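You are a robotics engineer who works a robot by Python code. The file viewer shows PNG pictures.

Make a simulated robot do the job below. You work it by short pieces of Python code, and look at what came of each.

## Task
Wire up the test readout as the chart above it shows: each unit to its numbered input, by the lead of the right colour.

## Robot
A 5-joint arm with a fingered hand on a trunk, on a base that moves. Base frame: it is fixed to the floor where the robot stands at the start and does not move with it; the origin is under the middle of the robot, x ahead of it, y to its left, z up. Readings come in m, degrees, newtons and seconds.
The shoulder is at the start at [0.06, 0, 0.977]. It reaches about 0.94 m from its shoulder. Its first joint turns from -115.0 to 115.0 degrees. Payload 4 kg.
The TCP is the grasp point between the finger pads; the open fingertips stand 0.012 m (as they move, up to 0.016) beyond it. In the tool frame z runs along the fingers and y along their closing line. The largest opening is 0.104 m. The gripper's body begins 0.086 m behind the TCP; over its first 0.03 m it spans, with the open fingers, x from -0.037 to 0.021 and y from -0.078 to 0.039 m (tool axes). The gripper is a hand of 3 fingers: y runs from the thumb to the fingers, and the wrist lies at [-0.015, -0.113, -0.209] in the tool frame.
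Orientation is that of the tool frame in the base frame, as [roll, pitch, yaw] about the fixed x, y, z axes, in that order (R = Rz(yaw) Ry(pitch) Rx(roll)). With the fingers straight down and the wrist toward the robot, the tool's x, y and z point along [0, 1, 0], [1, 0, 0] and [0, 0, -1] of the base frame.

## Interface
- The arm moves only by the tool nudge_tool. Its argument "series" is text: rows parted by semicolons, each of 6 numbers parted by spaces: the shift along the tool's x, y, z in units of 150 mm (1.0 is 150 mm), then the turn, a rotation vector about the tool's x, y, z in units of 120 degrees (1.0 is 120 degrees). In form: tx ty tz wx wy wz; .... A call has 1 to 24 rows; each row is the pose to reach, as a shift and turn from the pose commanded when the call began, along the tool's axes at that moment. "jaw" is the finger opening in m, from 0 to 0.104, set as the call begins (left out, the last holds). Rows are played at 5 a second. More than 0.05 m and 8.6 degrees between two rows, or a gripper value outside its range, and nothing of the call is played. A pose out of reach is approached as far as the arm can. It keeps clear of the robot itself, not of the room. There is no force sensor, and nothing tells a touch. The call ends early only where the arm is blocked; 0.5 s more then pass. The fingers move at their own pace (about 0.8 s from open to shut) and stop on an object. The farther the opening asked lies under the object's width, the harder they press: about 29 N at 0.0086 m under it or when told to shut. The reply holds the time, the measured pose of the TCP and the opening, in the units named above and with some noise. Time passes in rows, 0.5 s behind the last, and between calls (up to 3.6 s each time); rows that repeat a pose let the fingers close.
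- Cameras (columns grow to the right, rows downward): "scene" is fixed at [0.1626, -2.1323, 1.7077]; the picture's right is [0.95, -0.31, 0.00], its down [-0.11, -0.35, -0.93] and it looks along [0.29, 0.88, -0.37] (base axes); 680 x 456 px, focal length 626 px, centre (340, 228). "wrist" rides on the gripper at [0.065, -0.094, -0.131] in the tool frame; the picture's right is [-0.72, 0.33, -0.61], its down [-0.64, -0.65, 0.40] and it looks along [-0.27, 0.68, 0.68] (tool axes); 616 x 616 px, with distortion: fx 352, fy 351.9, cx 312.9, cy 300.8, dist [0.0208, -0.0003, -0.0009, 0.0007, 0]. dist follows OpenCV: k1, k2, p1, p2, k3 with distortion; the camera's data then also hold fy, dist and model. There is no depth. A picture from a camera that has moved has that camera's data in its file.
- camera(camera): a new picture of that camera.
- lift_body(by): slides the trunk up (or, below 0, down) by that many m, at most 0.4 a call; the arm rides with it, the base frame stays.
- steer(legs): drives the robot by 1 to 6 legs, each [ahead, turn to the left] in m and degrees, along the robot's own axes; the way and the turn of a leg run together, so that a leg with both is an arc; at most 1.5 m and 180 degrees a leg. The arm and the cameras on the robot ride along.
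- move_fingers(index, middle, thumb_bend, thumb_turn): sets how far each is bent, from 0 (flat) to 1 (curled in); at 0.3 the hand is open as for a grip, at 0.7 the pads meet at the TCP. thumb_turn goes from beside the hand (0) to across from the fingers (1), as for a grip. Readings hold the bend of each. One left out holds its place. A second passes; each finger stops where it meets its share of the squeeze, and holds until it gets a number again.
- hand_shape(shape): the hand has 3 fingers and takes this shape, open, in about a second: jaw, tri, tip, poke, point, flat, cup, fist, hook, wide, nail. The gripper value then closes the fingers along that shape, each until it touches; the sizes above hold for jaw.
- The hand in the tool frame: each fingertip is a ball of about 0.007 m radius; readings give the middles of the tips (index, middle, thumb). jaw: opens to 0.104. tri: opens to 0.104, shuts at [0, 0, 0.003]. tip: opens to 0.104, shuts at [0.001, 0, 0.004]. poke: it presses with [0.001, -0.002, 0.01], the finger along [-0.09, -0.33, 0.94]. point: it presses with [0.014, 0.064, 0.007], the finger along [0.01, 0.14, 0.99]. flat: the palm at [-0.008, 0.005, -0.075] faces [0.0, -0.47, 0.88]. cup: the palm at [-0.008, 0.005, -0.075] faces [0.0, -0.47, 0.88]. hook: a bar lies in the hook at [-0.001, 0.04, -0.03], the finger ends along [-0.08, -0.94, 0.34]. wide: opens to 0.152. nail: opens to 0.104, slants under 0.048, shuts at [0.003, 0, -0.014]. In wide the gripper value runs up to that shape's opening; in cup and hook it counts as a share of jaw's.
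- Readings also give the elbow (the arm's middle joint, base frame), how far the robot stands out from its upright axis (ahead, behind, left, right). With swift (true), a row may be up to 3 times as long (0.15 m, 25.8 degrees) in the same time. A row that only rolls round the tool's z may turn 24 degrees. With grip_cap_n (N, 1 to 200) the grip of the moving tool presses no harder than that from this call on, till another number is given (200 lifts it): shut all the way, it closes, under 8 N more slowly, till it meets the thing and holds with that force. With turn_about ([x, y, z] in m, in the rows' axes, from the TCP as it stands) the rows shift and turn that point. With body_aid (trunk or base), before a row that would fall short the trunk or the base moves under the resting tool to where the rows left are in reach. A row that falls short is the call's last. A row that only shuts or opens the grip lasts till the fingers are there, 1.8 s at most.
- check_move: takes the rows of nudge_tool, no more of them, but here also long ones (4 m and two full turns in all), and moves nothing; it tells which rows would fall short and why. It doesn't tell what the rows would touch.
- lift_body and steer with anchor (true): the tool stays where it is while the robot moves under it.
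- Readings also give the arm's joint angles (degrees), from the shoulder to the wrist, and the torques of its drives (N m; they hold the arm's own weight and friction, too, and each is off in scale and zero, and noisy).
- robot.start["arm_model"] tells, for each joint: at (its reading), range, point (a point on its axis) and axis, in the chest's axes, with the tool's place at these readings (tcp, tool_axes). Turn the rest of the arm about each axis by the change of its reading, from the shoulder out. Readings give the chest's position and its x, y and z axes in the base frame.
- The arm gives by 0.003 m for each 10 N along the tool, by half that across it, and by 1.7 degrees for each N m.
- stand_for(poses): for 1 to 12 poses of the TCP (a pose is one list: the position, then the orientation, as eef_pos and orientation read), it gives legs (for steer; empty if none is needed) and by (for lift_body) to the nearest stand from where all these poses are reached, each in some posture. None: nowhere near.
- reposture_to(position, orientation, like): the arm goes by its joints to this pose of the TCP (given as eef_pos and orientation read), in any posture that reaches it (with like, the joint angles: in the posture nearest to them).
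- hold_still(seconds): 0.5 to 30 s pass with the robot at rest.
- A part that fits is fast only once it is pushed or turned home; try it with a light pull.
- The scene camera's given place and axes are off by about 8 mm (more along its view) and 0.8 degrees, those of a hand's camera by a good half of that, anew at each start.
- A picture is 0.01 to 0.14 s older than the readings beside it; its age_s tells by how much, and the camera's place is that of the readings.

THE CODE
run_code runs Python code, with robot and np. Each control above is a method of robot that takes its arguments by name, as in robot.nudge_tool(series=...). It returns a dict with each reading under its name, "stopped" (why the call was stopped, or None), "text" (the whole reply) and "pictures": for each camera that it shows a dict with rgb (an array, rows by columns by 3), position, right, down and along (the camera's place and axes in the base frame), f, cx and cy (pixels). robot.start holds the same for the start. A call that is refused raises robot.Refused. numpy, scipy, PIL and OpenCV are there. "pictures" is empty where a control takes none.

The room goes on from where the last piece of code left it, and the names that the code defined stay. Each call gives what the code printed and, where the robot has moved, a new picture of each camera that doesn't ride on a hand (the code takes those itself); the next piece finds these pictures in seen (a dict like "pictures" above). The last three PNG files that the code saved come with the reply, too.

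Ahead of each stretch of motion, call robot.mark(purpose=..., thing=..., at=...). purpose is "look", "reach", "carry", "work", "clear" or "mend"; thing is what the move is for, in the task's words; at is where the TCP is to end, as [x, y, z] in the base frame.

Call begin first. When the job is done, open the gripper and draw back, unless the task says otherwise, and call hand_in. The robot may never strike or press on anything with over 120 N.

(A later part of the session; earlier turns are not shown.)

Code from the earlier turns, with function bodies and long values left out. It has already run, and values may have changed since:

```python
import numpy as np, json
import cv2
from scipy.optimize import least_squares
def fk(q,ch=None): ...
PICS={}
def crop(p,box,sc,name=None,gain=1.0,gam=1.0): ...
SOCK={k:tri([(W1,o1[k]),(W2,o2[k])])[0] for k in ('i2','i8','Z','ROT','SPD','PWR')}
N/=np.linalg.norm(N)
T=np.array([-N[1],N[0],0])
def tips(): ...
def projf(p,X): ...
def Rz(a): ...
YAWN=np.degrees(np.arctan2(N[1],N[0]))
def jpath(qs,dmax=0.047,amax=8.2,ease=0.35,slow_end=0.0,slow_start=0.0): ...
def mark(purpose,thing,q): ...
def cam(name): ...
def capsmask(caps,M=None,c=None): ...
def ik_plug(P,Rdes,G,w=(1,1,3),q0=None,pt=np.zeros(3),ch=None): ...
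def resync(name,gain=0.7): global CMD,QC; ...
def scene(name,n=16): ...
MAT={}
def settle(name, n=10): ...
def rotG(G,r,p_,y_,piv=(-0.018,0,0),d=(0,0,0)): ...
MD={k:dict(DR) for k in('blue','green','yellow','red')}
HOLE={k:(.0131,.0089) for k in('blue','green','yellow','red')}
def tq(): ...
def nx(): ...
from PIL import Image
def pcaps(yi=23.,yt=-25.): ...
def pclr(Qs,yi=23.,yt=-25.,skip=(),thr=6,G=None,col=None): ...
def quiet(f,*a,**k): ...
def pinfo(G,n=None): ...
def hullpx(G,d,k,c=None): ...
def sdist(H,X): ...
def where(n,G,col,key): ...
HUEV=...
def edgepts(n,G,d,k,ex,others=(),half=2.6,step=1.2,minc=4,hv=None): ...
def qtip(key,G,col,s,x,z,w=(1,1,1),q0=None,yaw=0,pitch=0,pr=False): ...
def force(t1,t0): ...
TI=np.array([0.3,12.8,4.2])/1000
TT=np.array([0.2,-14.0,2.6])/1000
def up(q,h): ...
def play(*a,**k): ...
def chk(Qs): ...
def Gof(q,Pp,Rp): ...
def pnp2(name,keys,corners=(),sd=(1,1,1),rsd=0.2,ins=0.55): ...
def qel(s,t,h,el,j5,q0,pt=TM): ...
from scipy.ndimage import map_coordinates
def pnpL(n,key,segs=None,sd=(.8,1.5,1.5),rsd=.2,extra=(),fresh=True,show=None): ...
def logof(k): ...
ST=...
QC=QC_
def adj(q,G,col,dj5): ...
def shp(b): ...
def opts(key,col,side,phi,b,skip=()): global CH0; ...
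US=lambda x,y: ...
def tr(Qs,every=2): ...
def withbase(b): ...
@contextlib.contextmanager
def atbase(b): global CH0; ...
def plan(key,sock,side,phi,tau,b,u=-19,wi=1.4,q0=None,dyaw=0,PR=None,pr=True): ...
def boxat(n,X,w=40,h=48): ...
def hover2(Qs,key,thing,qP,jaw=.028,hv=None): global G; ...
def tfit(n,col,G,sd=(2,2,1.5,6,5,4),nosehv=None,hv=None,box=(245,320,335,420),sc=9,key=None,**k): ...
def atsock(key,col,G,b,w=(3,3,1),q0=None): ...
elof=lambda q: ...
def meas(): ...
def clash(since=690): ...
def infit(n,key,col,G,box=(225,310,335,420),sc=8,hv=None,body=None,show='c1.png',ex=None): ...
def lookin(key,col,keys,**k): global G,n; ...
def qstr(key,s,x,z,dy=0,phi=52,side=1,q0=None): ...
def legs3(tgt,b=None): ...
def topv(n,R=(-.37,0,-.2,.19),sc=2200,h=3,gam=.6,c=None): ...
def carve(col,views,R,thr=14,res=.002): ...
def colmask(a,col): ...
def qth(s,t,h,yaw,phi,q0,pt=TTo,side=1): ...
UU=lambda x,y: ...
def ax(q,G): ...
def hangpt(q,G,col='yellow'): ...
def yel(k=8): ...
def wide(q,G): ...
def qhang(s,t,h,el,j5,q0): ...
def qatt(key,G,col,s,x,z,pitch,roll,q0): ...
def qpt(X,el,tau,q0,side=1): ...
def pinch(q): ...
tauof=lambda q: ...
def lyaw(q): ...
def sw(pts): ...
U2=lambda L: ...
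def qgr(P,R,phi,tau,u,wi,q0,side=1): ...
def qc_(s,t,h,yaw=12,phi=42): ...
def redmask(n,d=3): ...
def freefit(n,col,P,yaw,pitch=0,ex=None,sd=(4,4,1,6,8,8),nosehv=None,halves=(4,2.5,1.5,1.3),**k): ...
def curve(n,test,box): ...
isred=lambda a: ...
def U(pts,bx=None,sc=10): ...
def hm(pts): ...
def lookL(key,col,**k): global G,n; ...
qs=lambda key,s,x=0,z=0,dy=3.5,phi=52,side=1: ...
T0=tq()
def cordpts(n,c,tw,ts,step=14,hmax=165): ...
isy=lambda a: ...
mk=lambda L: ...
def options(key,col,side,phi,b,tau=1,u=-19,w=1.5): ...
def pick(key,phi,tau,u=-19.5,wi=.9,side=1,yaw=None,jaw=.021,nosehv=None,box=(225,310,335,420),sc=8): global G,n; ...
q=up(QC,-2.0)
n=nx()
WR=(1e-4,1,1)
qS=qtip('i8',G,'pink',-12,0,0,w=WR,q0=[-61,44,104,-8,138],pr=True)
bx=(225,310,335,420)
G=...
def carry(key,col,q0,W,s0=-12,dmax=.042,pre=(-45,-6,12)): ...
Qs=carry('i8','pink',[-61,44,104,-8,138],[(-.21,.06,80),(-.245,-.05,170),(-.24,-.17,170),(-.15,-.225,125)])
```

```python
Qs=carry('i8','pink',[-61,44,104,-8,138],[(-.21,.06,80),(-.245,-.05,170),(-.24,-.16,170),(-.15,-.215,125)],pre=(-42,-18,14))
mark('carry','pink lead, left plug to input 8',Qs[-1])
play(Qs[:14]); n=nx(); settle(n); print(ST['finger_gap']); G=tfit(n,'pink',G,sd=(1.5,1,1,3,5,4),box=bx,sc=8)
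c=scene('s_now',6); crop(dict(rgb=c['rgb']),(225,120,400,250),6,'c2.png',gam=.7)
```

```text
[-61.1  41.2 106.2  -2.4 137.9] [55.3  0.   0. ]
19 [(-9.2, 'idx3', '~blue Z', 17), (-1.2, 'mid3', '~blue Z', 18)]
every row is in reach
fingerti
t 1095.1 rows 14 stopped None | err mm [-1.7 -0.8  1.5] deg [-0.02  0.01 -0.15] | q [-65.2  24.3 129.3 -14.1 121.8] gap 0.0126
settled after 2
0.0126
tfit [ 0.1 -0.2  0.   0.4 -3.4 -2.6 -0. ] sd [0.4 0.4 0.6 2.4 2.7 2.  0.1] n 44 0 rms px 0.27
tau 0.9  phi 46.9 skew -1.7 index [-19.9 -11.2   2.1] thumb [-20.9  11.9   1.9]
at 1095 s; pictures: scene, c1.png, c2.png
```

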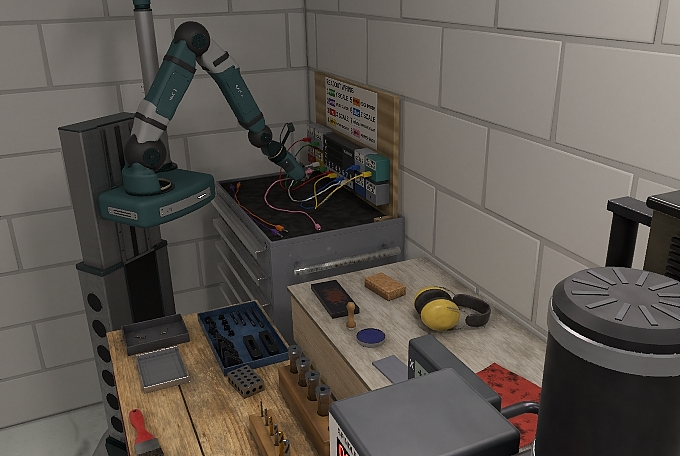

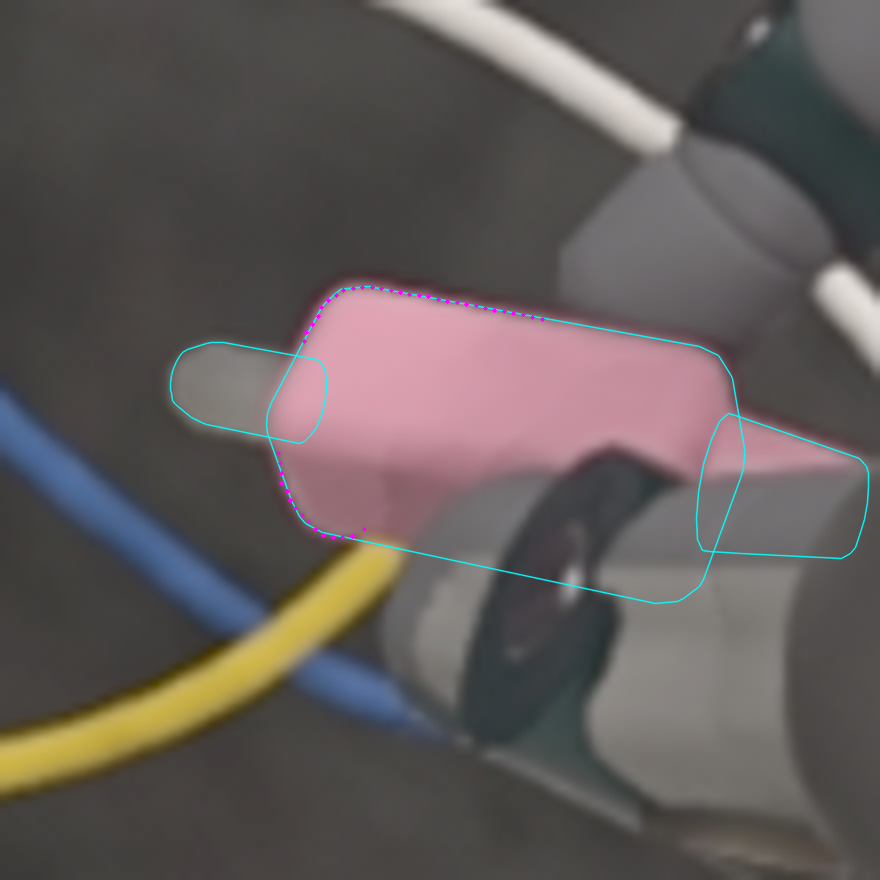

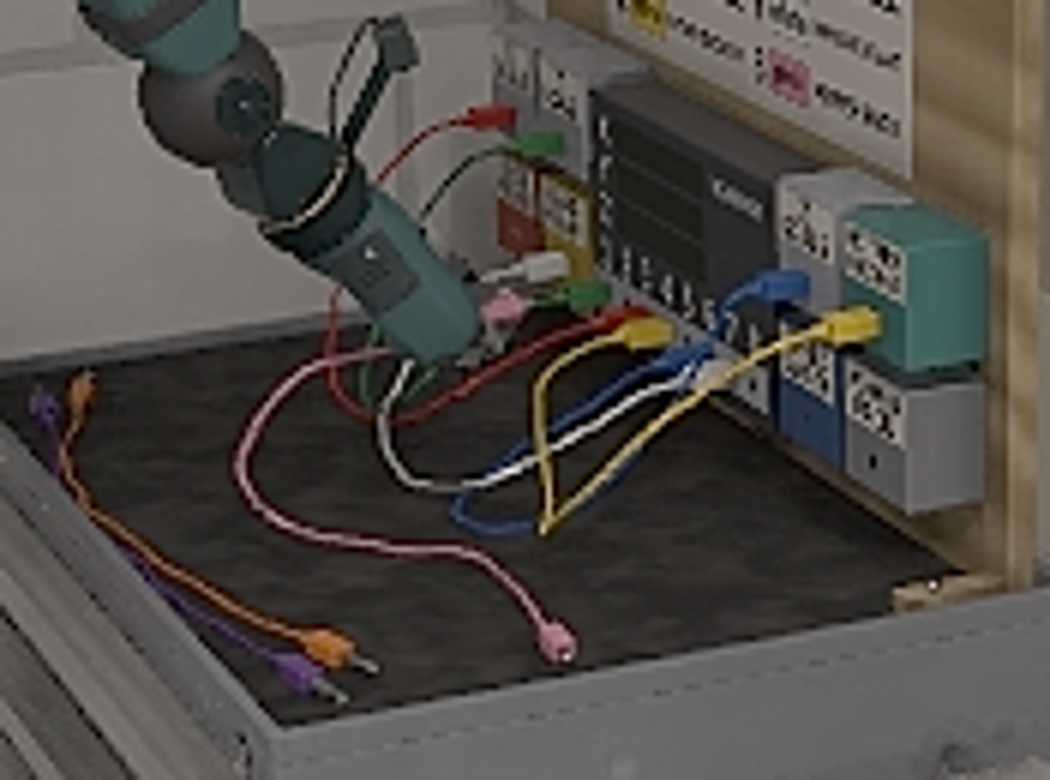

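```python
qS=qtip('i8',G,'pink',-10,0,0,w=WR,q0=Qs[-1],pr=True); q2=qtip('i8',G,'pink',-40,-18,14,w=WR,q0=qS)
Qs=jpath([QC,q2,qS],dmax=.035,slow_end=.01); print(len(Qs),pclr(Qs,12,-12,thr=3,G=G,col='pink',skip=tuple(MAT)))
play(Qs); T0=tq(); n=nx(); settle(n); cw=cam(n)
im=np.array(crop(PICS[n],(80,130,460,560),2.6,gam=.6))
for k in ('i8','i5','i2','PWR','SPD'):
    a=(projf(cw,SOCK[k])[0]-[80,130]+.5)*2.6; cv2.circle(im,(int(a[0]),int(a[1])),2,(255,0,255),-1)
Image.fromarray(im).save('c2.png'); G=tfit(n,'pink',G,sd=(1.5,1,1,3,4,4),box=bx,sc=8,key='i8'); e=where(n,G,'pink','i8')
```

```text
[-60.8  41.4 105.3  -1.4 132.3] [52.3  0.   0. ]
6 [(-10.1, 'idx3', '~blue Z', 4), (-4.9, 'mid3', '~blue Z', 5)]
t 1096.9 rows 6 stopped None | err mm [-1.2  0.3  2. ] deg [ 0.16  0.02 -0.28] | q [-60.7  41.  105.6  -1.3 132.6] gap 0.0097
settled after 4
tfit [ 0.4  0.2 -0.2  0.6 -2.4  1.5  0. ] sd [0.4 0.4 0.6 2.4 2.5 1.9 0.1] n 50 0 rms px 0.14
tau 0.1  phi 44.5 skew -3.2 index [-20.5 -11.3   2.6] thumb [-20.8  11.8   2.1]
tip (s,right,up) [-10.56  -0.65   2.63] ypr [-1.3 -2.7 53.2]
at 1098 s; pictures: scene, c2.png, c1.png
```

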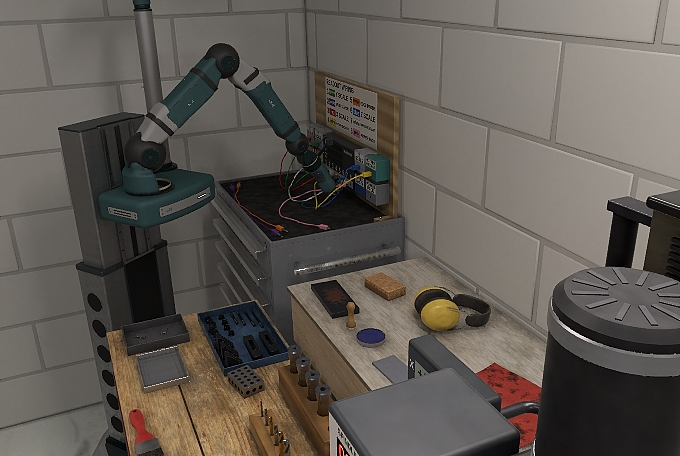

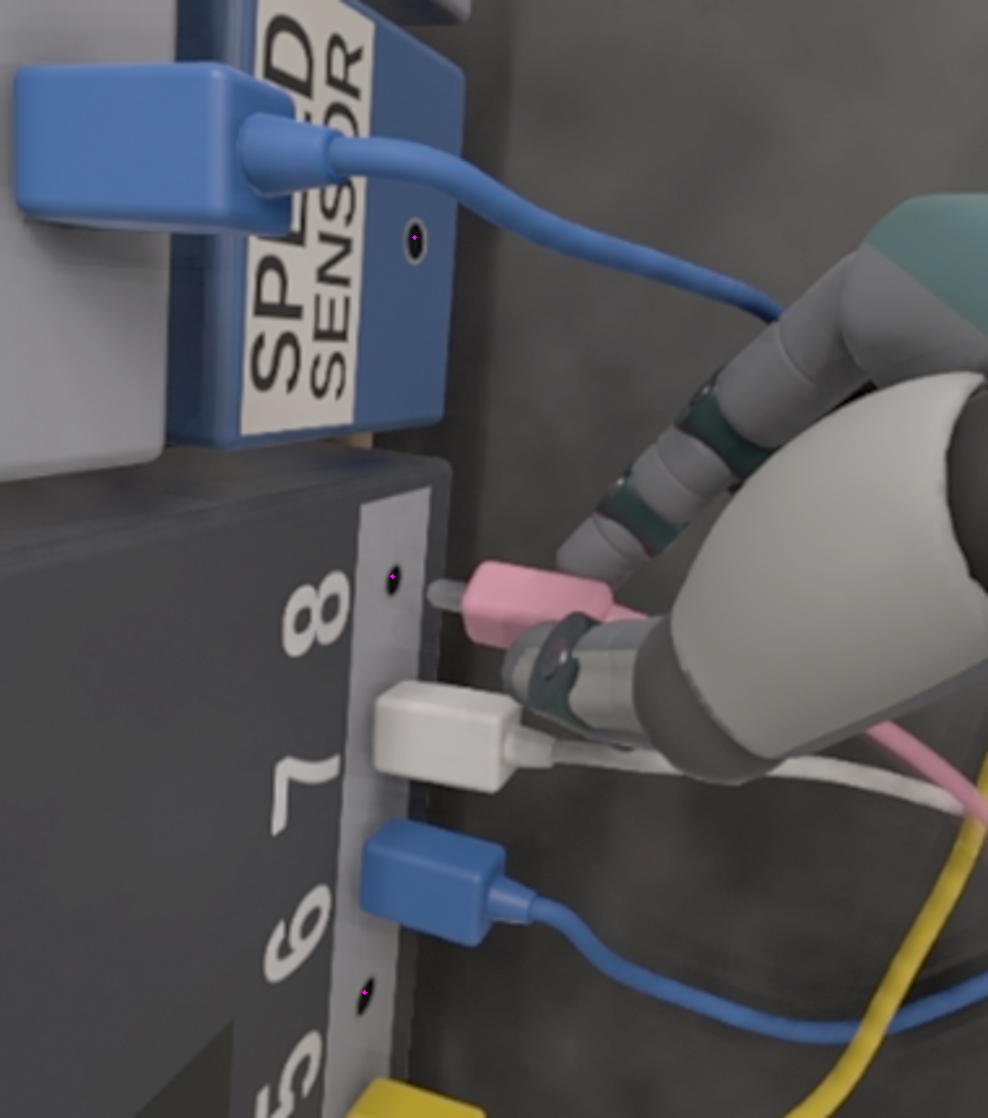

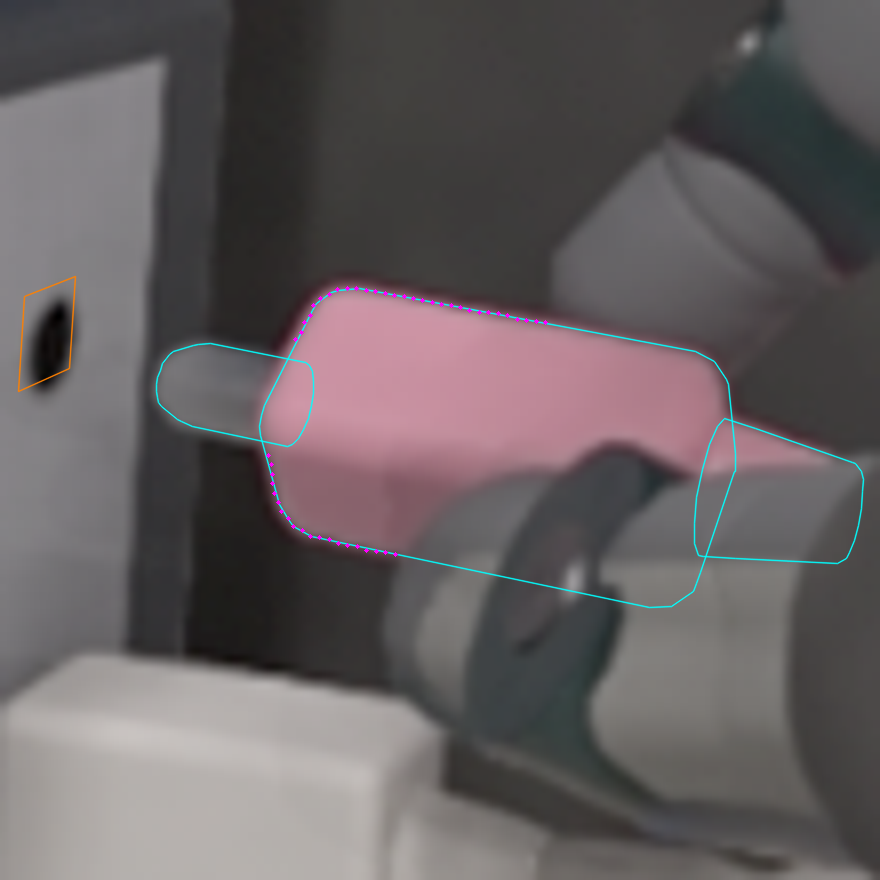

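```python
def thmask(n,grow=1.05,parts=('th',)):
    tp_=np.array(PICS[n]['st']['fingertips']); return capsmask([(A,B,r*grow,r*grow) for nm,A,B,r in pcaps(tp_[0,1]*1000,tp_[2,1]*1000) if nm[:2] in parts])
def gedges(n,g,d,k,ex,others,half,feat,sign=0,minc=2.0,step=1.5):
    "strongest step across the outline of part k"
    F=cv2.GaussianBlur(feat(PICS[n]['rgb'].astype(np.float32)),(0,0),.5); H=hullpx(g,d,k); Ho=[hullpx(g,d,j) for j in others]; out=[]; cen=H.mean(0)
    seg=np.roll(H,-1,0)-H; L=np.linalg.norm(seg,axis=1); cum=np.r_[0,np.cumsum(L)]; ts=np.linspace(-half,half,int(half*8)+1)
    for l in np.arange(0,cum[-1],step):
        i=min(np.searchsorted(cum,l,'right')-1,len(H)-1); p=H[i]+seg[i]*(l-cum[i])/max(L[i],1e-9); m=np.array([seg[i,1],-seg[i,0]])/max(L[i],1e-9); m=m if m@(p-cen)>0 else -m
        if any(sdist(h,p[None])[0]<2.0 for h in Ho): continue
        Pq=p+ts[:,None]*m
        if ex[np.round(Pq[:,1]).astype(int).clip(0,615),np.round(Pq[:,0]).astype(int).clip(0,615)].any(): continue
        f=lambda o:map_coordinates(F,[Pq[:,1]+o*m[1],Pq[:,0]+o*m[0]],order=3 if 0 else 1); gr=f(-.7)-f(.7); gr=np.abs(gr) if sign==0 else gr*sign; j=int(np.argmax(gr))
        if gr[j]<minc or j in (0,len(ts)-1): continue
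        w=np.clip(gr-.6*gr[j],0,None)*(np.abs(ts-ts[j])<1.3); out.append(p+m*(w@ts)/w.sum())
    return np.array(out).reshape(-1,2)
LUM=lambda a:a.mean(2)
def rfit(n,col,G,key=None,ex=None,sd=(1.5,1,1,4,4,4),box=(225,310,335,420),sc=8,nose=None,body=None,halves=(3,1.8,1.3),vsd=.4,show='c1.png',usenose=True):
    d=MD[col]; po=lambda x:rotG(G,x[3],x[4],x[5],piv=(-.018,0,0),d=x[:3]); x=np.zeros(7); ex=thmask(n) if ex is None else ex; A2=lambda a:np.zeros((0,2)) if a is None else np.array(a,float)
    tp_=np.array(PICS[n]['st']['fingertips']); mid=(TI+TT)/2
    for h in halves:
        Xb=np.vstack([A2(body),edgepts(n,po(x),d,0,ex,others=(1,2,3),half=h,hv=HUEV[col])]); Xn=np.vstack([A2(nose),gedges(n,po(x),d,1,ex,(0,),h,LUM) if usenose else np.zeros((0,2))])
        def f(x):
            g=po(x); r=np.r_[(sdist(hullpx(g,d,0),Xb)-x[6])/0.5,sdist(hullpx(g,d,1),Xn)/0.5 if len(Xn) else []]
            return np.r_[r/(1+r**2/1.5)**.25,x/np.r_[sd,0.2],((g[1].T@(mid-g[0]))[1]*1000)/vsd]
        r=least_squares(f,x,x_scale=[1,1,1,2,2,2,.3],jac='3-point'); x=r.x
    C=np.linalg.inv(r.jac.T@r.jac); Gn=po(x); print('rfit',x.round(1),'sd',np.sqrt(np.diag(C)).round(1),'n',len(Xb),len(Xn),'cost %.1f'%r.cost); pinfo(Gn,n)
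    if show:
        im=np.array(crop(PICS[n],box,sc,gam=0.6)); px=lambda U_:np.round((U_-box[:2]+.5)*sc).astype(np.int32)
        for j in (0,1,2): cv2.polylines(im,[px(hullpx(Gn,d,j))],True,(0,255,255),1,cv2.LINE_AA)
        for u in px(np.vstack([Xb,Xn])): cv2.circle(im,tuple(int(a) for a in u),2,(255,0,255) if col not in('pink','purple') else (0,255,0),-1)
        if key:
            a=np.arange(24)*np.pi/12; cv2.polylines(im,[px(projf(cam(n),SOCK[key]+HOLE[col][0]/2*(np.cos(a)[:,None]*T+np.sin(a)[:,None]*np.array([0,0,1.]))))],True,(255,128,0),1,cv2.LINE_AA)
        Image.fromarray(im).save(show)
    return Gn
pnp2(n,['i8','i5','SPD'],sd=(1,1,1),rsd=.3)
G=rfit(n,'pink',G,key='i8'); e=where(n,G,'pink','i8')
```

```text
pnp [ 0.51 -0.84 -0.12  0.13  0.02  0.01] res px [-0.06 -0.09  0.02  0.03  0.02  0.04]
rfit [ 0.3 -0.1 -0.2 -0.4  1.  -0.7  0. ] sd [0.2 0.3 0.5 2.3 0.8 0.6 0.1] n 72 21 cost 8.8
tau 0.6  phi 45.5 skew -2.6 index [-20.8 -11.3   2.6] thumb [-21.4  11.9   2.4]
tip (s,right,up) [-9.68 -0.11  1.78] ypr [-0.8 -1.5 52.9]
at 1098 s; pictures: c1.png
```

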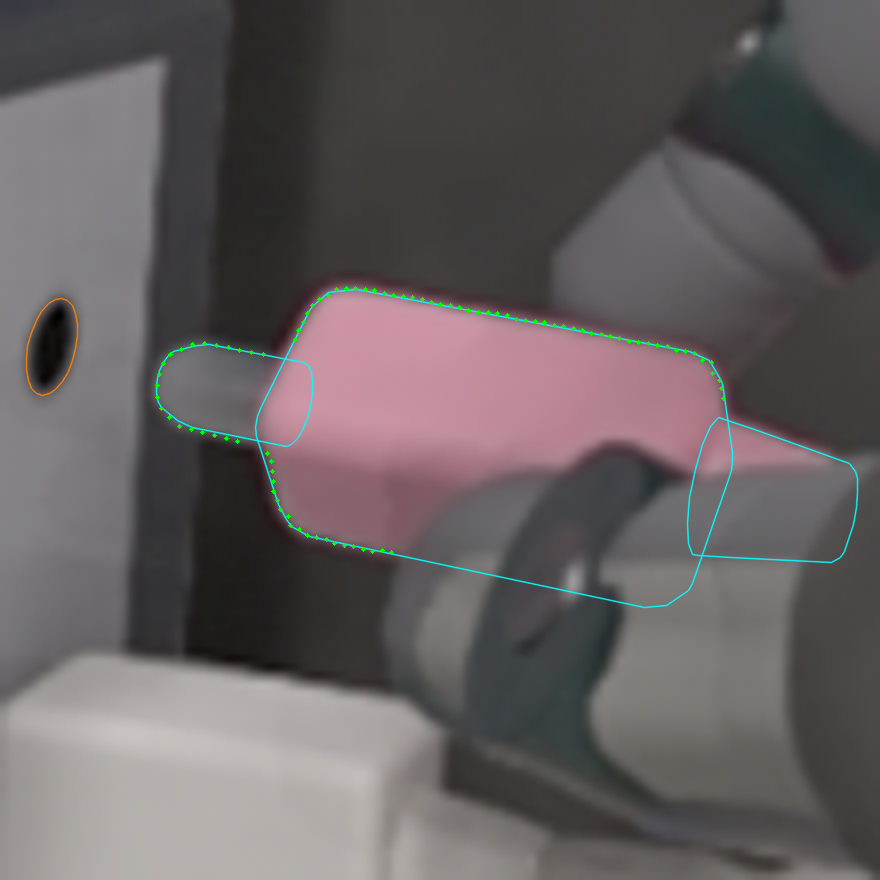

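```python
def rlook(key,col,keys,**k):
    global G,n
    n=nx(); settle(n); print('force',force(tq(),T0),'gap',ST['finger_gap'])
    if keys=='L': pnpL(n,key)
    else: pnp2(n,keys,sd=(1,1,1),rsd=.25)
    G=rfit(n,col,G,key=key,**k); return where(n,G,col,key)
resync(n,1)
qa=qtip('i8',G,'pink',-5.5,0,.3,w=WR); qb=qtip('i8',G,'pink',-2.5,0,0,w=WR,q0=qa,pr=True)
mark('work','pink lead: plug into input 8',qb); play([qa,qb]); e=rlook('i8','pink',['i5','SPD'],usenose=False,sd=(.5,.4,.4,1,1.5,1.5))
```

```text
[-60.6  42.  102.7   2.2 131.4] [51.9  0.   0. ]
t 1098.2 rows 2 stopped None | err mm [-0.3 -0.8  0.3] deg [-0.12 -0.13  0.16] | q [-60.5  41.7 103.    2.1 131.1] gap 0.0094
force [ 0.8 -0.3 -0.7] gap 0.0094
pnp [-0.31  0.33 -0.04  0.03  0.01 -0.01] res px [-0.    0.    0.01  0.  ]
rfit [ 0.   0.  -0.1  0.2  0.1 -0.4  0.1] sd [0.1 0.2 0.3 0.9 0.9 0.7 0.1] n 72 0 cost 4.1
tau 0.4  phi 45.6 skew -2.2 index [-20.7 -11.3   2.8] thumb [-21.5  11.8   2.4]
tip (s,right,up) [-3.37  0.01 -0.05] ypr [-0.1  0.3 52.1]
at 1098 s; pictures: scene, c1.png
```

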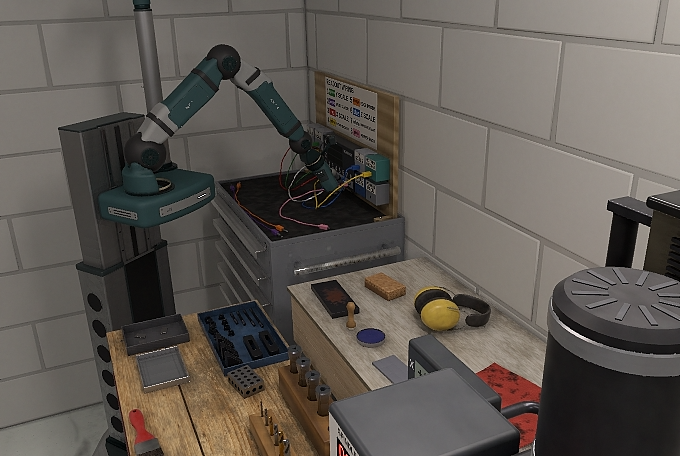

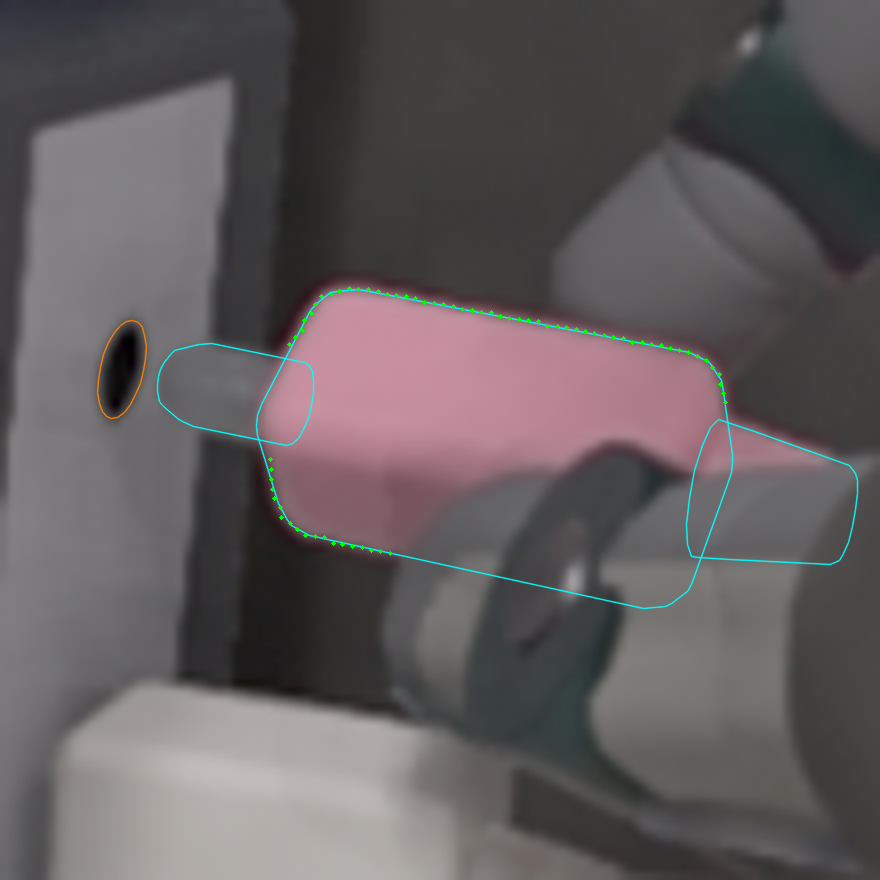

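```python
def adv(col,pts):
    "offsets (s,right,up) mm of the nose from the commanded pose, the plug's axis kept"
    P,R=fk(QC); pt=np.array([MD[col]['Ln'],0,0]); X=P+R@(G[0]+G[1]@pt); Rp=R@G[1]; out=[]; q=QC
    for a,b,c_ in pts: q,_=ik_plug(X+(a*N-b*T+np.array([0,0,c_]))/1000,Rp,G,w=(1e-3,1,1),q0=q,pt=pt); out.append(q)
    return out
def rin(key,col,keys,**k):
    global G,n
    n=nx(); settle(n); print('force',force(tq(),T0),'gap',ST['finger_gap'])
    if keys=='L': pnpL(n,key)
    else: pnp2(n,keys,sd=(1,1,1),rsd=.25)
    G=infit(n,key,col,G,ex=k.pop('ex',None) if 'ex' in k else thmask(n),**k)
T0=tq(); play(adv('pink',[(2,0,0),(4,0,0),(6,0,0),(8.5,0,0)])); rin('i8','pink',['i5','SPD'])
```

```text
t 1099.5 rows 4 stopped None | err mm [-2.3 -2.   0.5] deg [-0.17 -0.09  0.08] | q [-60.4  42.6 101.3   3.  131. ] gap 0.0102
settled after 2
force [-2.2  0.2 -0.8] gap 0.0102
pnp [ 0.17  0.54 -0.07 -0.    0.    0.02] res px [-0.   -0.   -0.    0.01]
depth,yaw,pitch,roll [ 1.5  1.9  2.9 51.5] sd [0.3 0.5 1.8 2. ] off [-0.11 -0.07] n 68 cost 6.1 TCP [-29.4   4.6   2.6]
tau 1.0  phi 48.8 skew -1.3 index [-18.5 -11.9   1.7] thumb [-19.8  11.8   0.6]
at 1099 s; pictures: scene, c1.png
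```

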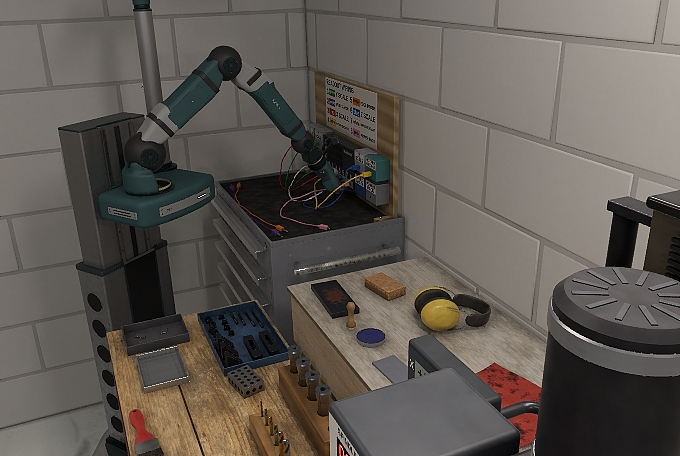

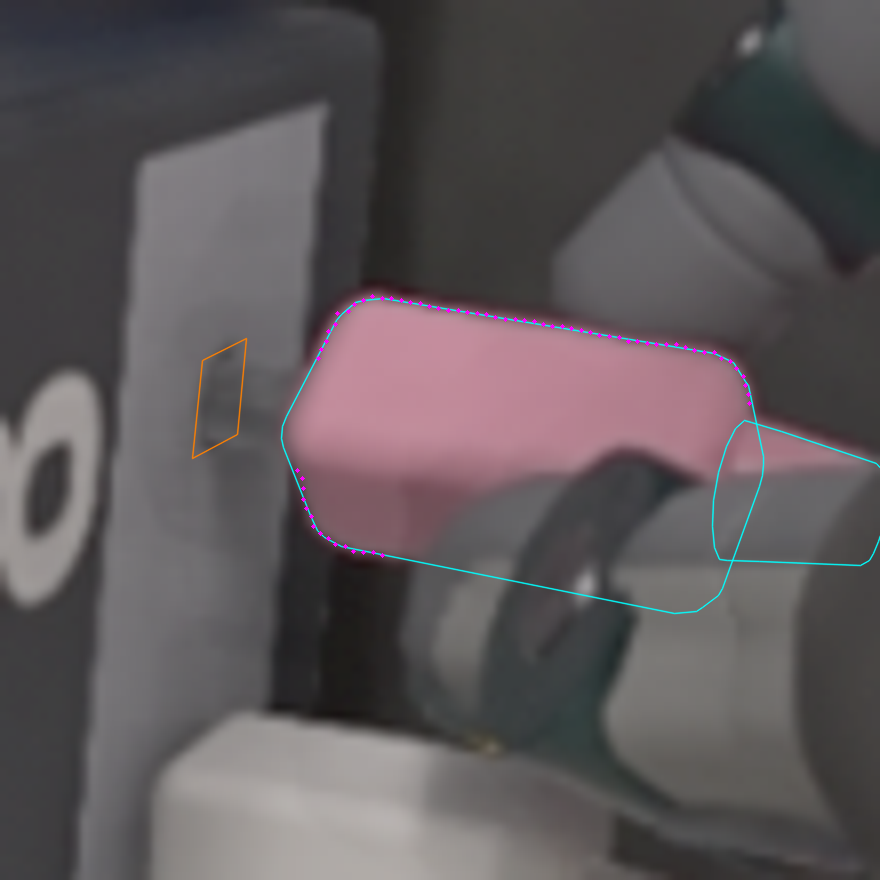

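```python
play(hm([(1,-.8,-.8),(3,-1.4,-1.3),(5,-1.8,-1.6),(7,-2.2,-1.9)]),cap=12); rin('i8','pink',['i5','SPD'])
```

```text
t 1100.8 rows 4 stopped None | err mm [-5.2 -2.8 -0.1] deg [-0.25  0.18  0.06] | q [-60.5  43.5 100.    3.7 131.1] gap 0.0093
force [-5.9  2.1 -3.5] gap 0.0093
pnp [-0.2   0.08 -0.19  0.01  0.01 -0.04] res px [-0.   -0.    0.01  0.  ]
depth,yaw,pitch,roll [ 3.1  1.6  0.1 48.5] sd [0.2 0.6 2.1 1.9] off [-0.22 -0.12] n 68 cost 10.2 TCP [-26.    3.4   0.2]
tau 3.9  phi 46.7 skew -3.6 index [-16.2 -12.6  -0. ] thumb [-19.6   9.7  -0.8]
at 1101 s; pictures: scene, c1.png
```

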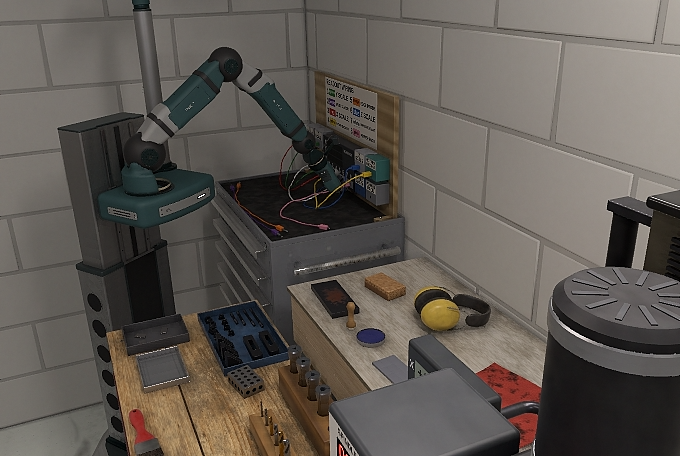

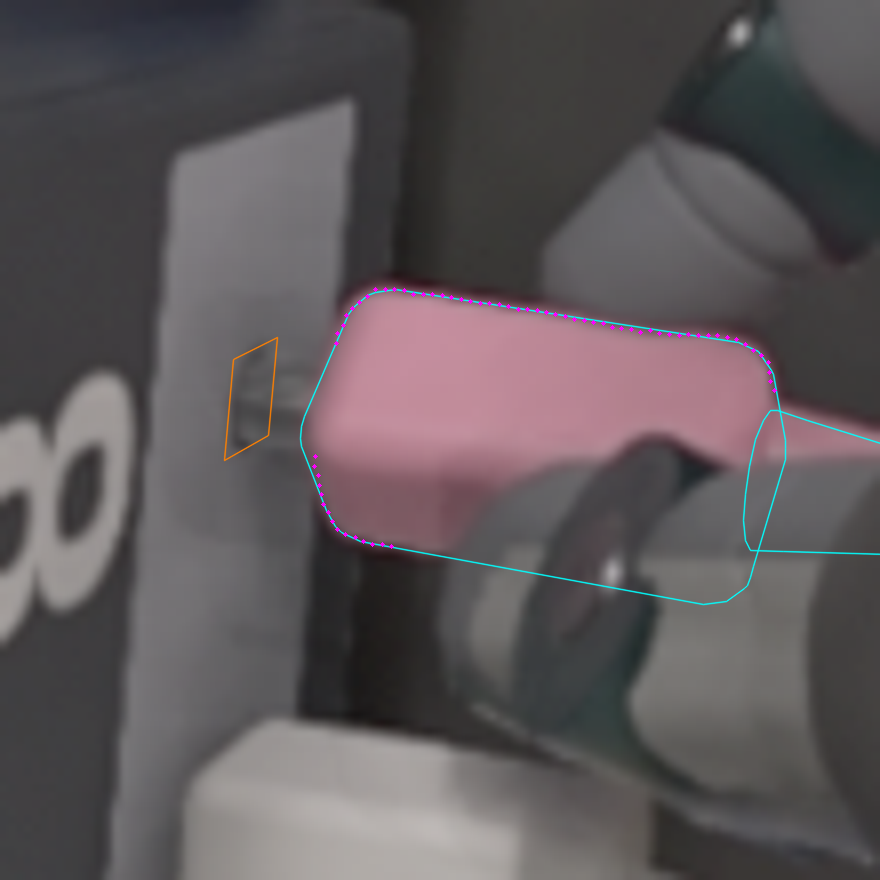

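```python
play(hm([(1.5,-.3,0),(4,-.8,-.1),(6,-1.2,-.2),(8,-1.5,-.3)]),cap=20); rin('i8','pink',['i5','SPD'])
```

```text
t 1101.8 rows 4 stopped None | err mm [-9.3 -4.7  0.1] deg [-0.24  0.36 -0.01] | q [-60.4  44.1  98.7   4.6 131.1] gap 0.0088
force [-15.5   3.8  -1. ] gap 0.0088
pnp [-1.11 -0.04 -0.42 -0.    0.01  0.01] res px [ 0.01  0.    0.01 -0.  ]
depth,yaw,pitch,roll [ 3.5  1.6 -3.6 46.4] sd [0.2 0.8 3.  2.2] off [-0.09 -0.04] n 61 cost 13.5 TCP [-22.5   3.4   0.1]
tau 5.8  phi 44.3 skew -6.6 index [-14.  -11.7  -0.3] thumb [-18.7   9.   -0.6]
at 1102 s; pictures: scene, c1.png
```

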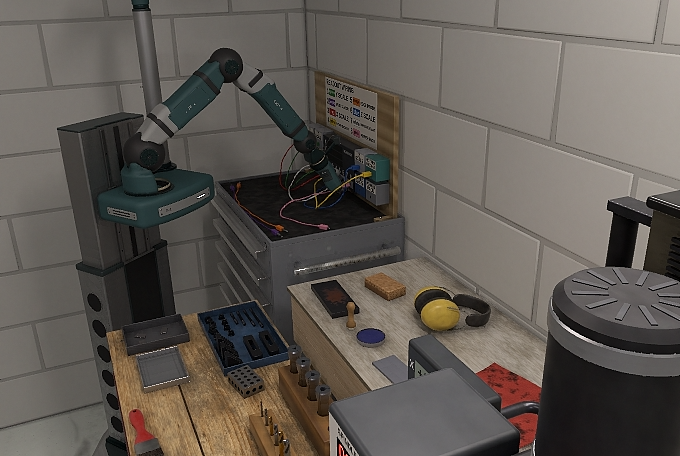

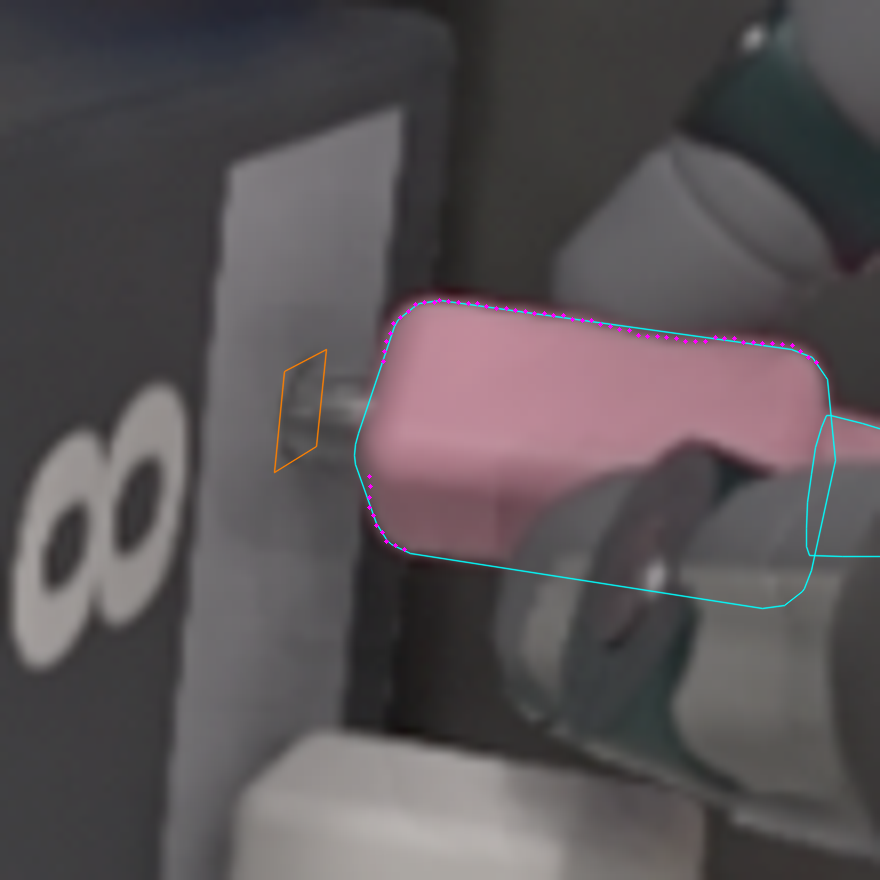

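```python
play(hm([(0,.2,1.2),(1.5,0,1.8),(3.5,-.3,2.0)]),cap=200); rin('i8','pink',['i5','SPD']); print(tips().round(4),ST['joint torques'],T0)
```

```text
t 1102.8 rows 3 stopped None | err mm [-10.   -5.7  -0.8] deg [-0.27  0.67 -0.2 ] | q [-60.4  44.3  97.9   5.5 131.3] gap 0.0073
force [-17.6   6.5  -3.1] gap 0.0073
pnp [-0.06  0.64 -0.3  -0.03  0.    0.05] res px [ 0.01 -0.   -0.01  0.02]
depth,yaw,pitch,roll [ 3.8  1.1 -4.9 44.4] sd [0.2 0.9 3.2 2.7] off [-0.19 -0.06] n 43 cost 16.4 TCP [-19.7   3.3   1.2]
tau 7.6  phi 43.0 skew -7.7 index [-12.1 -10.9   0.3] thumb [-19.    8.5   0.2]
[[ 0.0011  0.011   0.0041]
 [-0.0081 -0.0011 -0.0588]
 [-0.0076 -0.0071 -0.0004]] [-1.17, -26.22, -1.21, -16.62, -0.1, -4.57, -0.09] [  1.2  -20.27  -6.42  -0.9   -0.22]
at 1103 s; pictures: scene, c1.png
```

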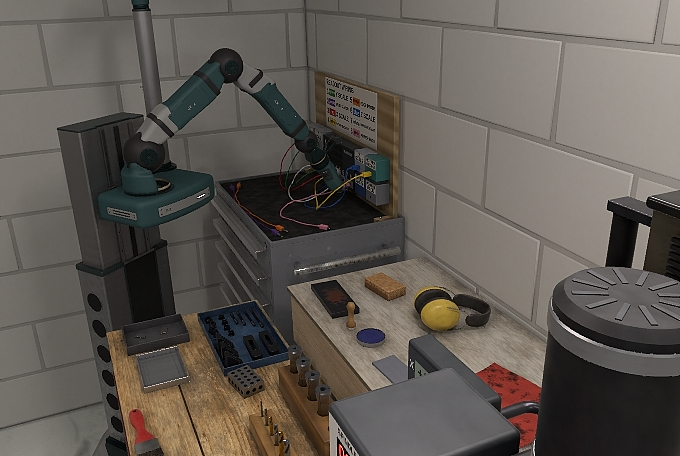

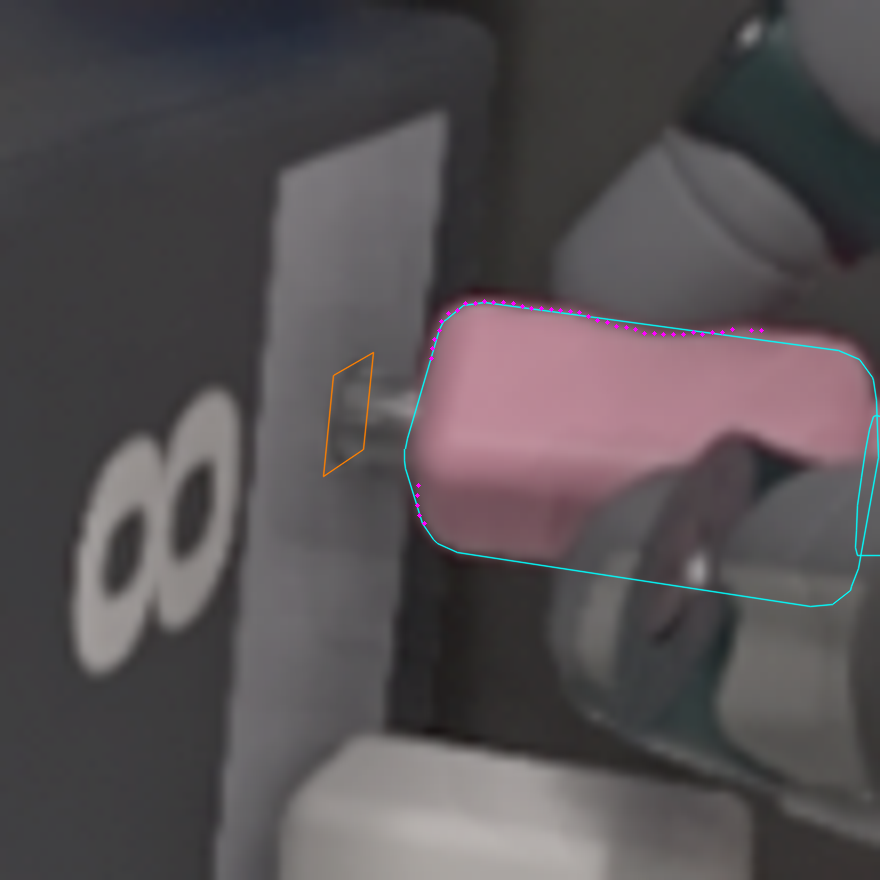

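```python
crop(PICS[n],(255,330,365,400),11,'c2.png',gam=.6)
crop(PICS[n],(60,60,560,560),2.2,'c3.png',gam=.6)
exr=np.zeros((616,616),np.uint8); cv2.fillPoly(exr,[np.array([(291,386),(299,370),(313,361),(324,365),(345,364),(400,340),(400,420),(290,420)],np.int32)],1); cv2.fillPoly(exr,[np.array([(296,342),(322,346),(322,356),(296,353)],np.int32)],1)
G=infit(n,'i8','pink',G,ex=exr>0,box=(255,325,355,400),sc=11)
```

```text
depth,yaw,pitch,roll [  4.1   1.2 -11.   43.9] sd [0.1 0.6 2.3 1.8] off [ 0.01 -0.07] n 50 cost 7.3 TCP [-19.7   3.3   1.2]
tau 7.5  phi 39.2 skew -12.6 index [-13.1  -9.7   1.7] thumb [-18.5  10.2   2.3]
at 1103 s; pictures: c2.png, c3.png, c1.png
```

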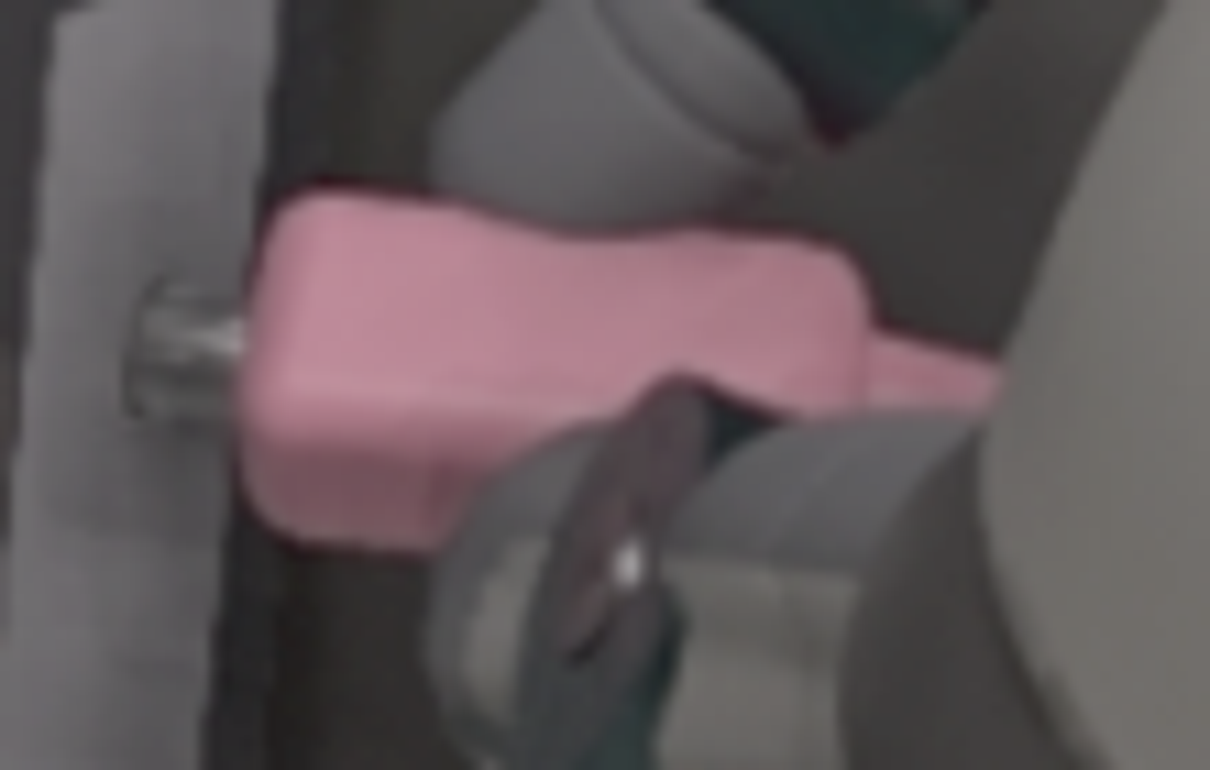

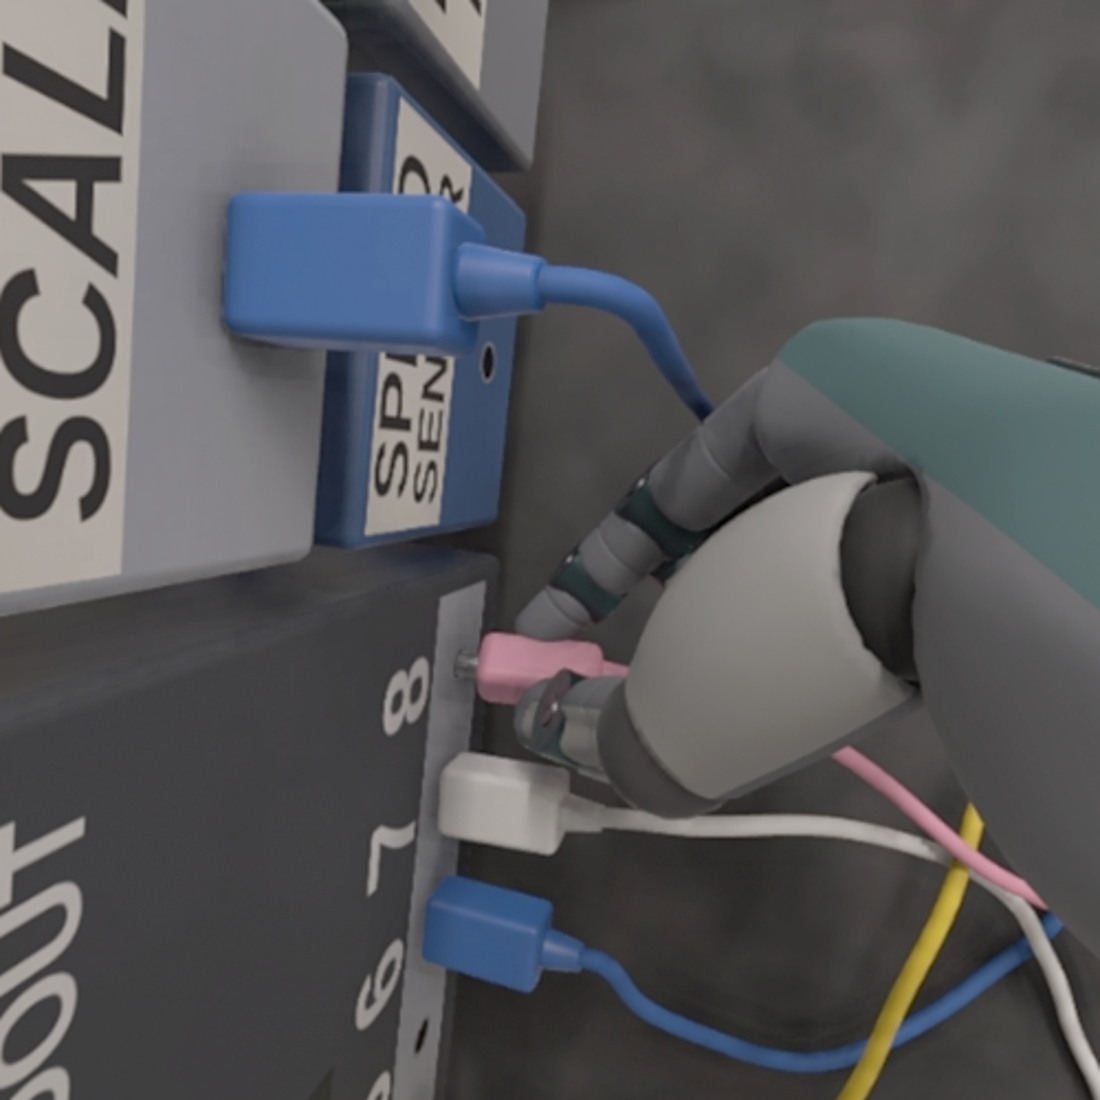

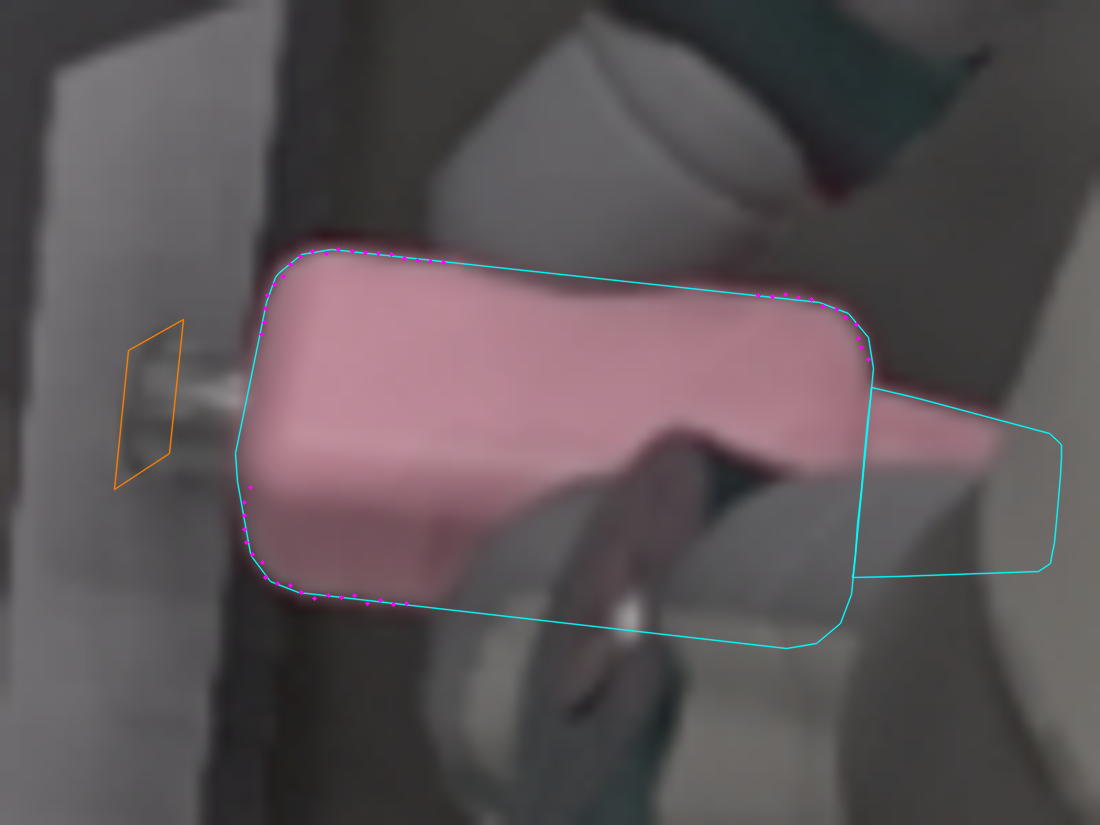

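```python
def fmask(n,gi=0.9):
    "thumb, and the index tip where it sinks into the plug"
    tp_=np.array(PICS[n]['st']['fingertips']); dth=tp_[2]-np.array([0,tp_[2,1],.004]); caps=[]
    for nm,A,B,r in pcaps(tp_[0,1]*1000,tp_[2,1]*1000):
        if nm=='th1': caps.append((A+dth,B+.85*dth,r*1.05,r*1.05))
        if nm=='th2': caps.append((A+.85*dth,B+.55*dth,r*1.05,r*1.05))
        if nm=='th3': caps.append((A+.55*dth,B,r*1.05,r*1.05))
    caps.append((tp_[0],tp_[0]+[0,.0005,-.001],.007*gi,.007*gi)); return capsmask(caps)
def rin(key,col,keys,rep=2,**k):
    global G,n
    n=nx(); settle(n); print('force',force(tq(),T0),'gap',ST['finger_gap'],'thumb',tips()[2].round(4))
    if keys=='L': pnpL(n,key)
    else: pnp2(n,keys,sd=(1,1,1),rsd=.25)
    ex=k.pop('ex',None); ex=fmask(n) if ex is None else ex; k.setdefault('box',(245,325,355,405)); k.setdefault('sc',9)
    for i in range(rep-1): G=quiet(infit,n,key,col,G,ex=ex,show=None)
    G=infit(n,key,col,G,ex=ex,**k)
play(hm([(-1.5,.3,1.5),(-2.5,.5,3.2),(-2.5,.5,4.8)])); rin('i8','pink',['i5','SPD'])
```

```text
t 1103.8 rows 3 stopped None | err mm [-7.4 -5.2 -2.9] deg [-0.29  0.88 -0.07] | q [-60.4  43.8  98.1   6.  131.2] gap 0.0071
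settled after 4
force [-10.1   6.9 -10.4] gap 0.0071 thumb [-0.0084 -0.0072  0.0005]
pnp [-0.02  0.51 -0.02  0.04  0.01 -0.08] res px [-0.01 -0.    0.01  0.01]
depth,yaw,pitch,roll [ 4.5  4.  -9.7 42.5] sd [0.1 0.7 2.6 1.7] off [-0.12 -0.11] n 54 cost 7.5 TCP [-19.5   4.4   4.1]
tau 9.2  phi 42.2 skew -13.5 index [-14.   -9.7   3.2] thumb [-18.1  12.1   2.9]
at 1104 s; pictures: scene, c1.png
```

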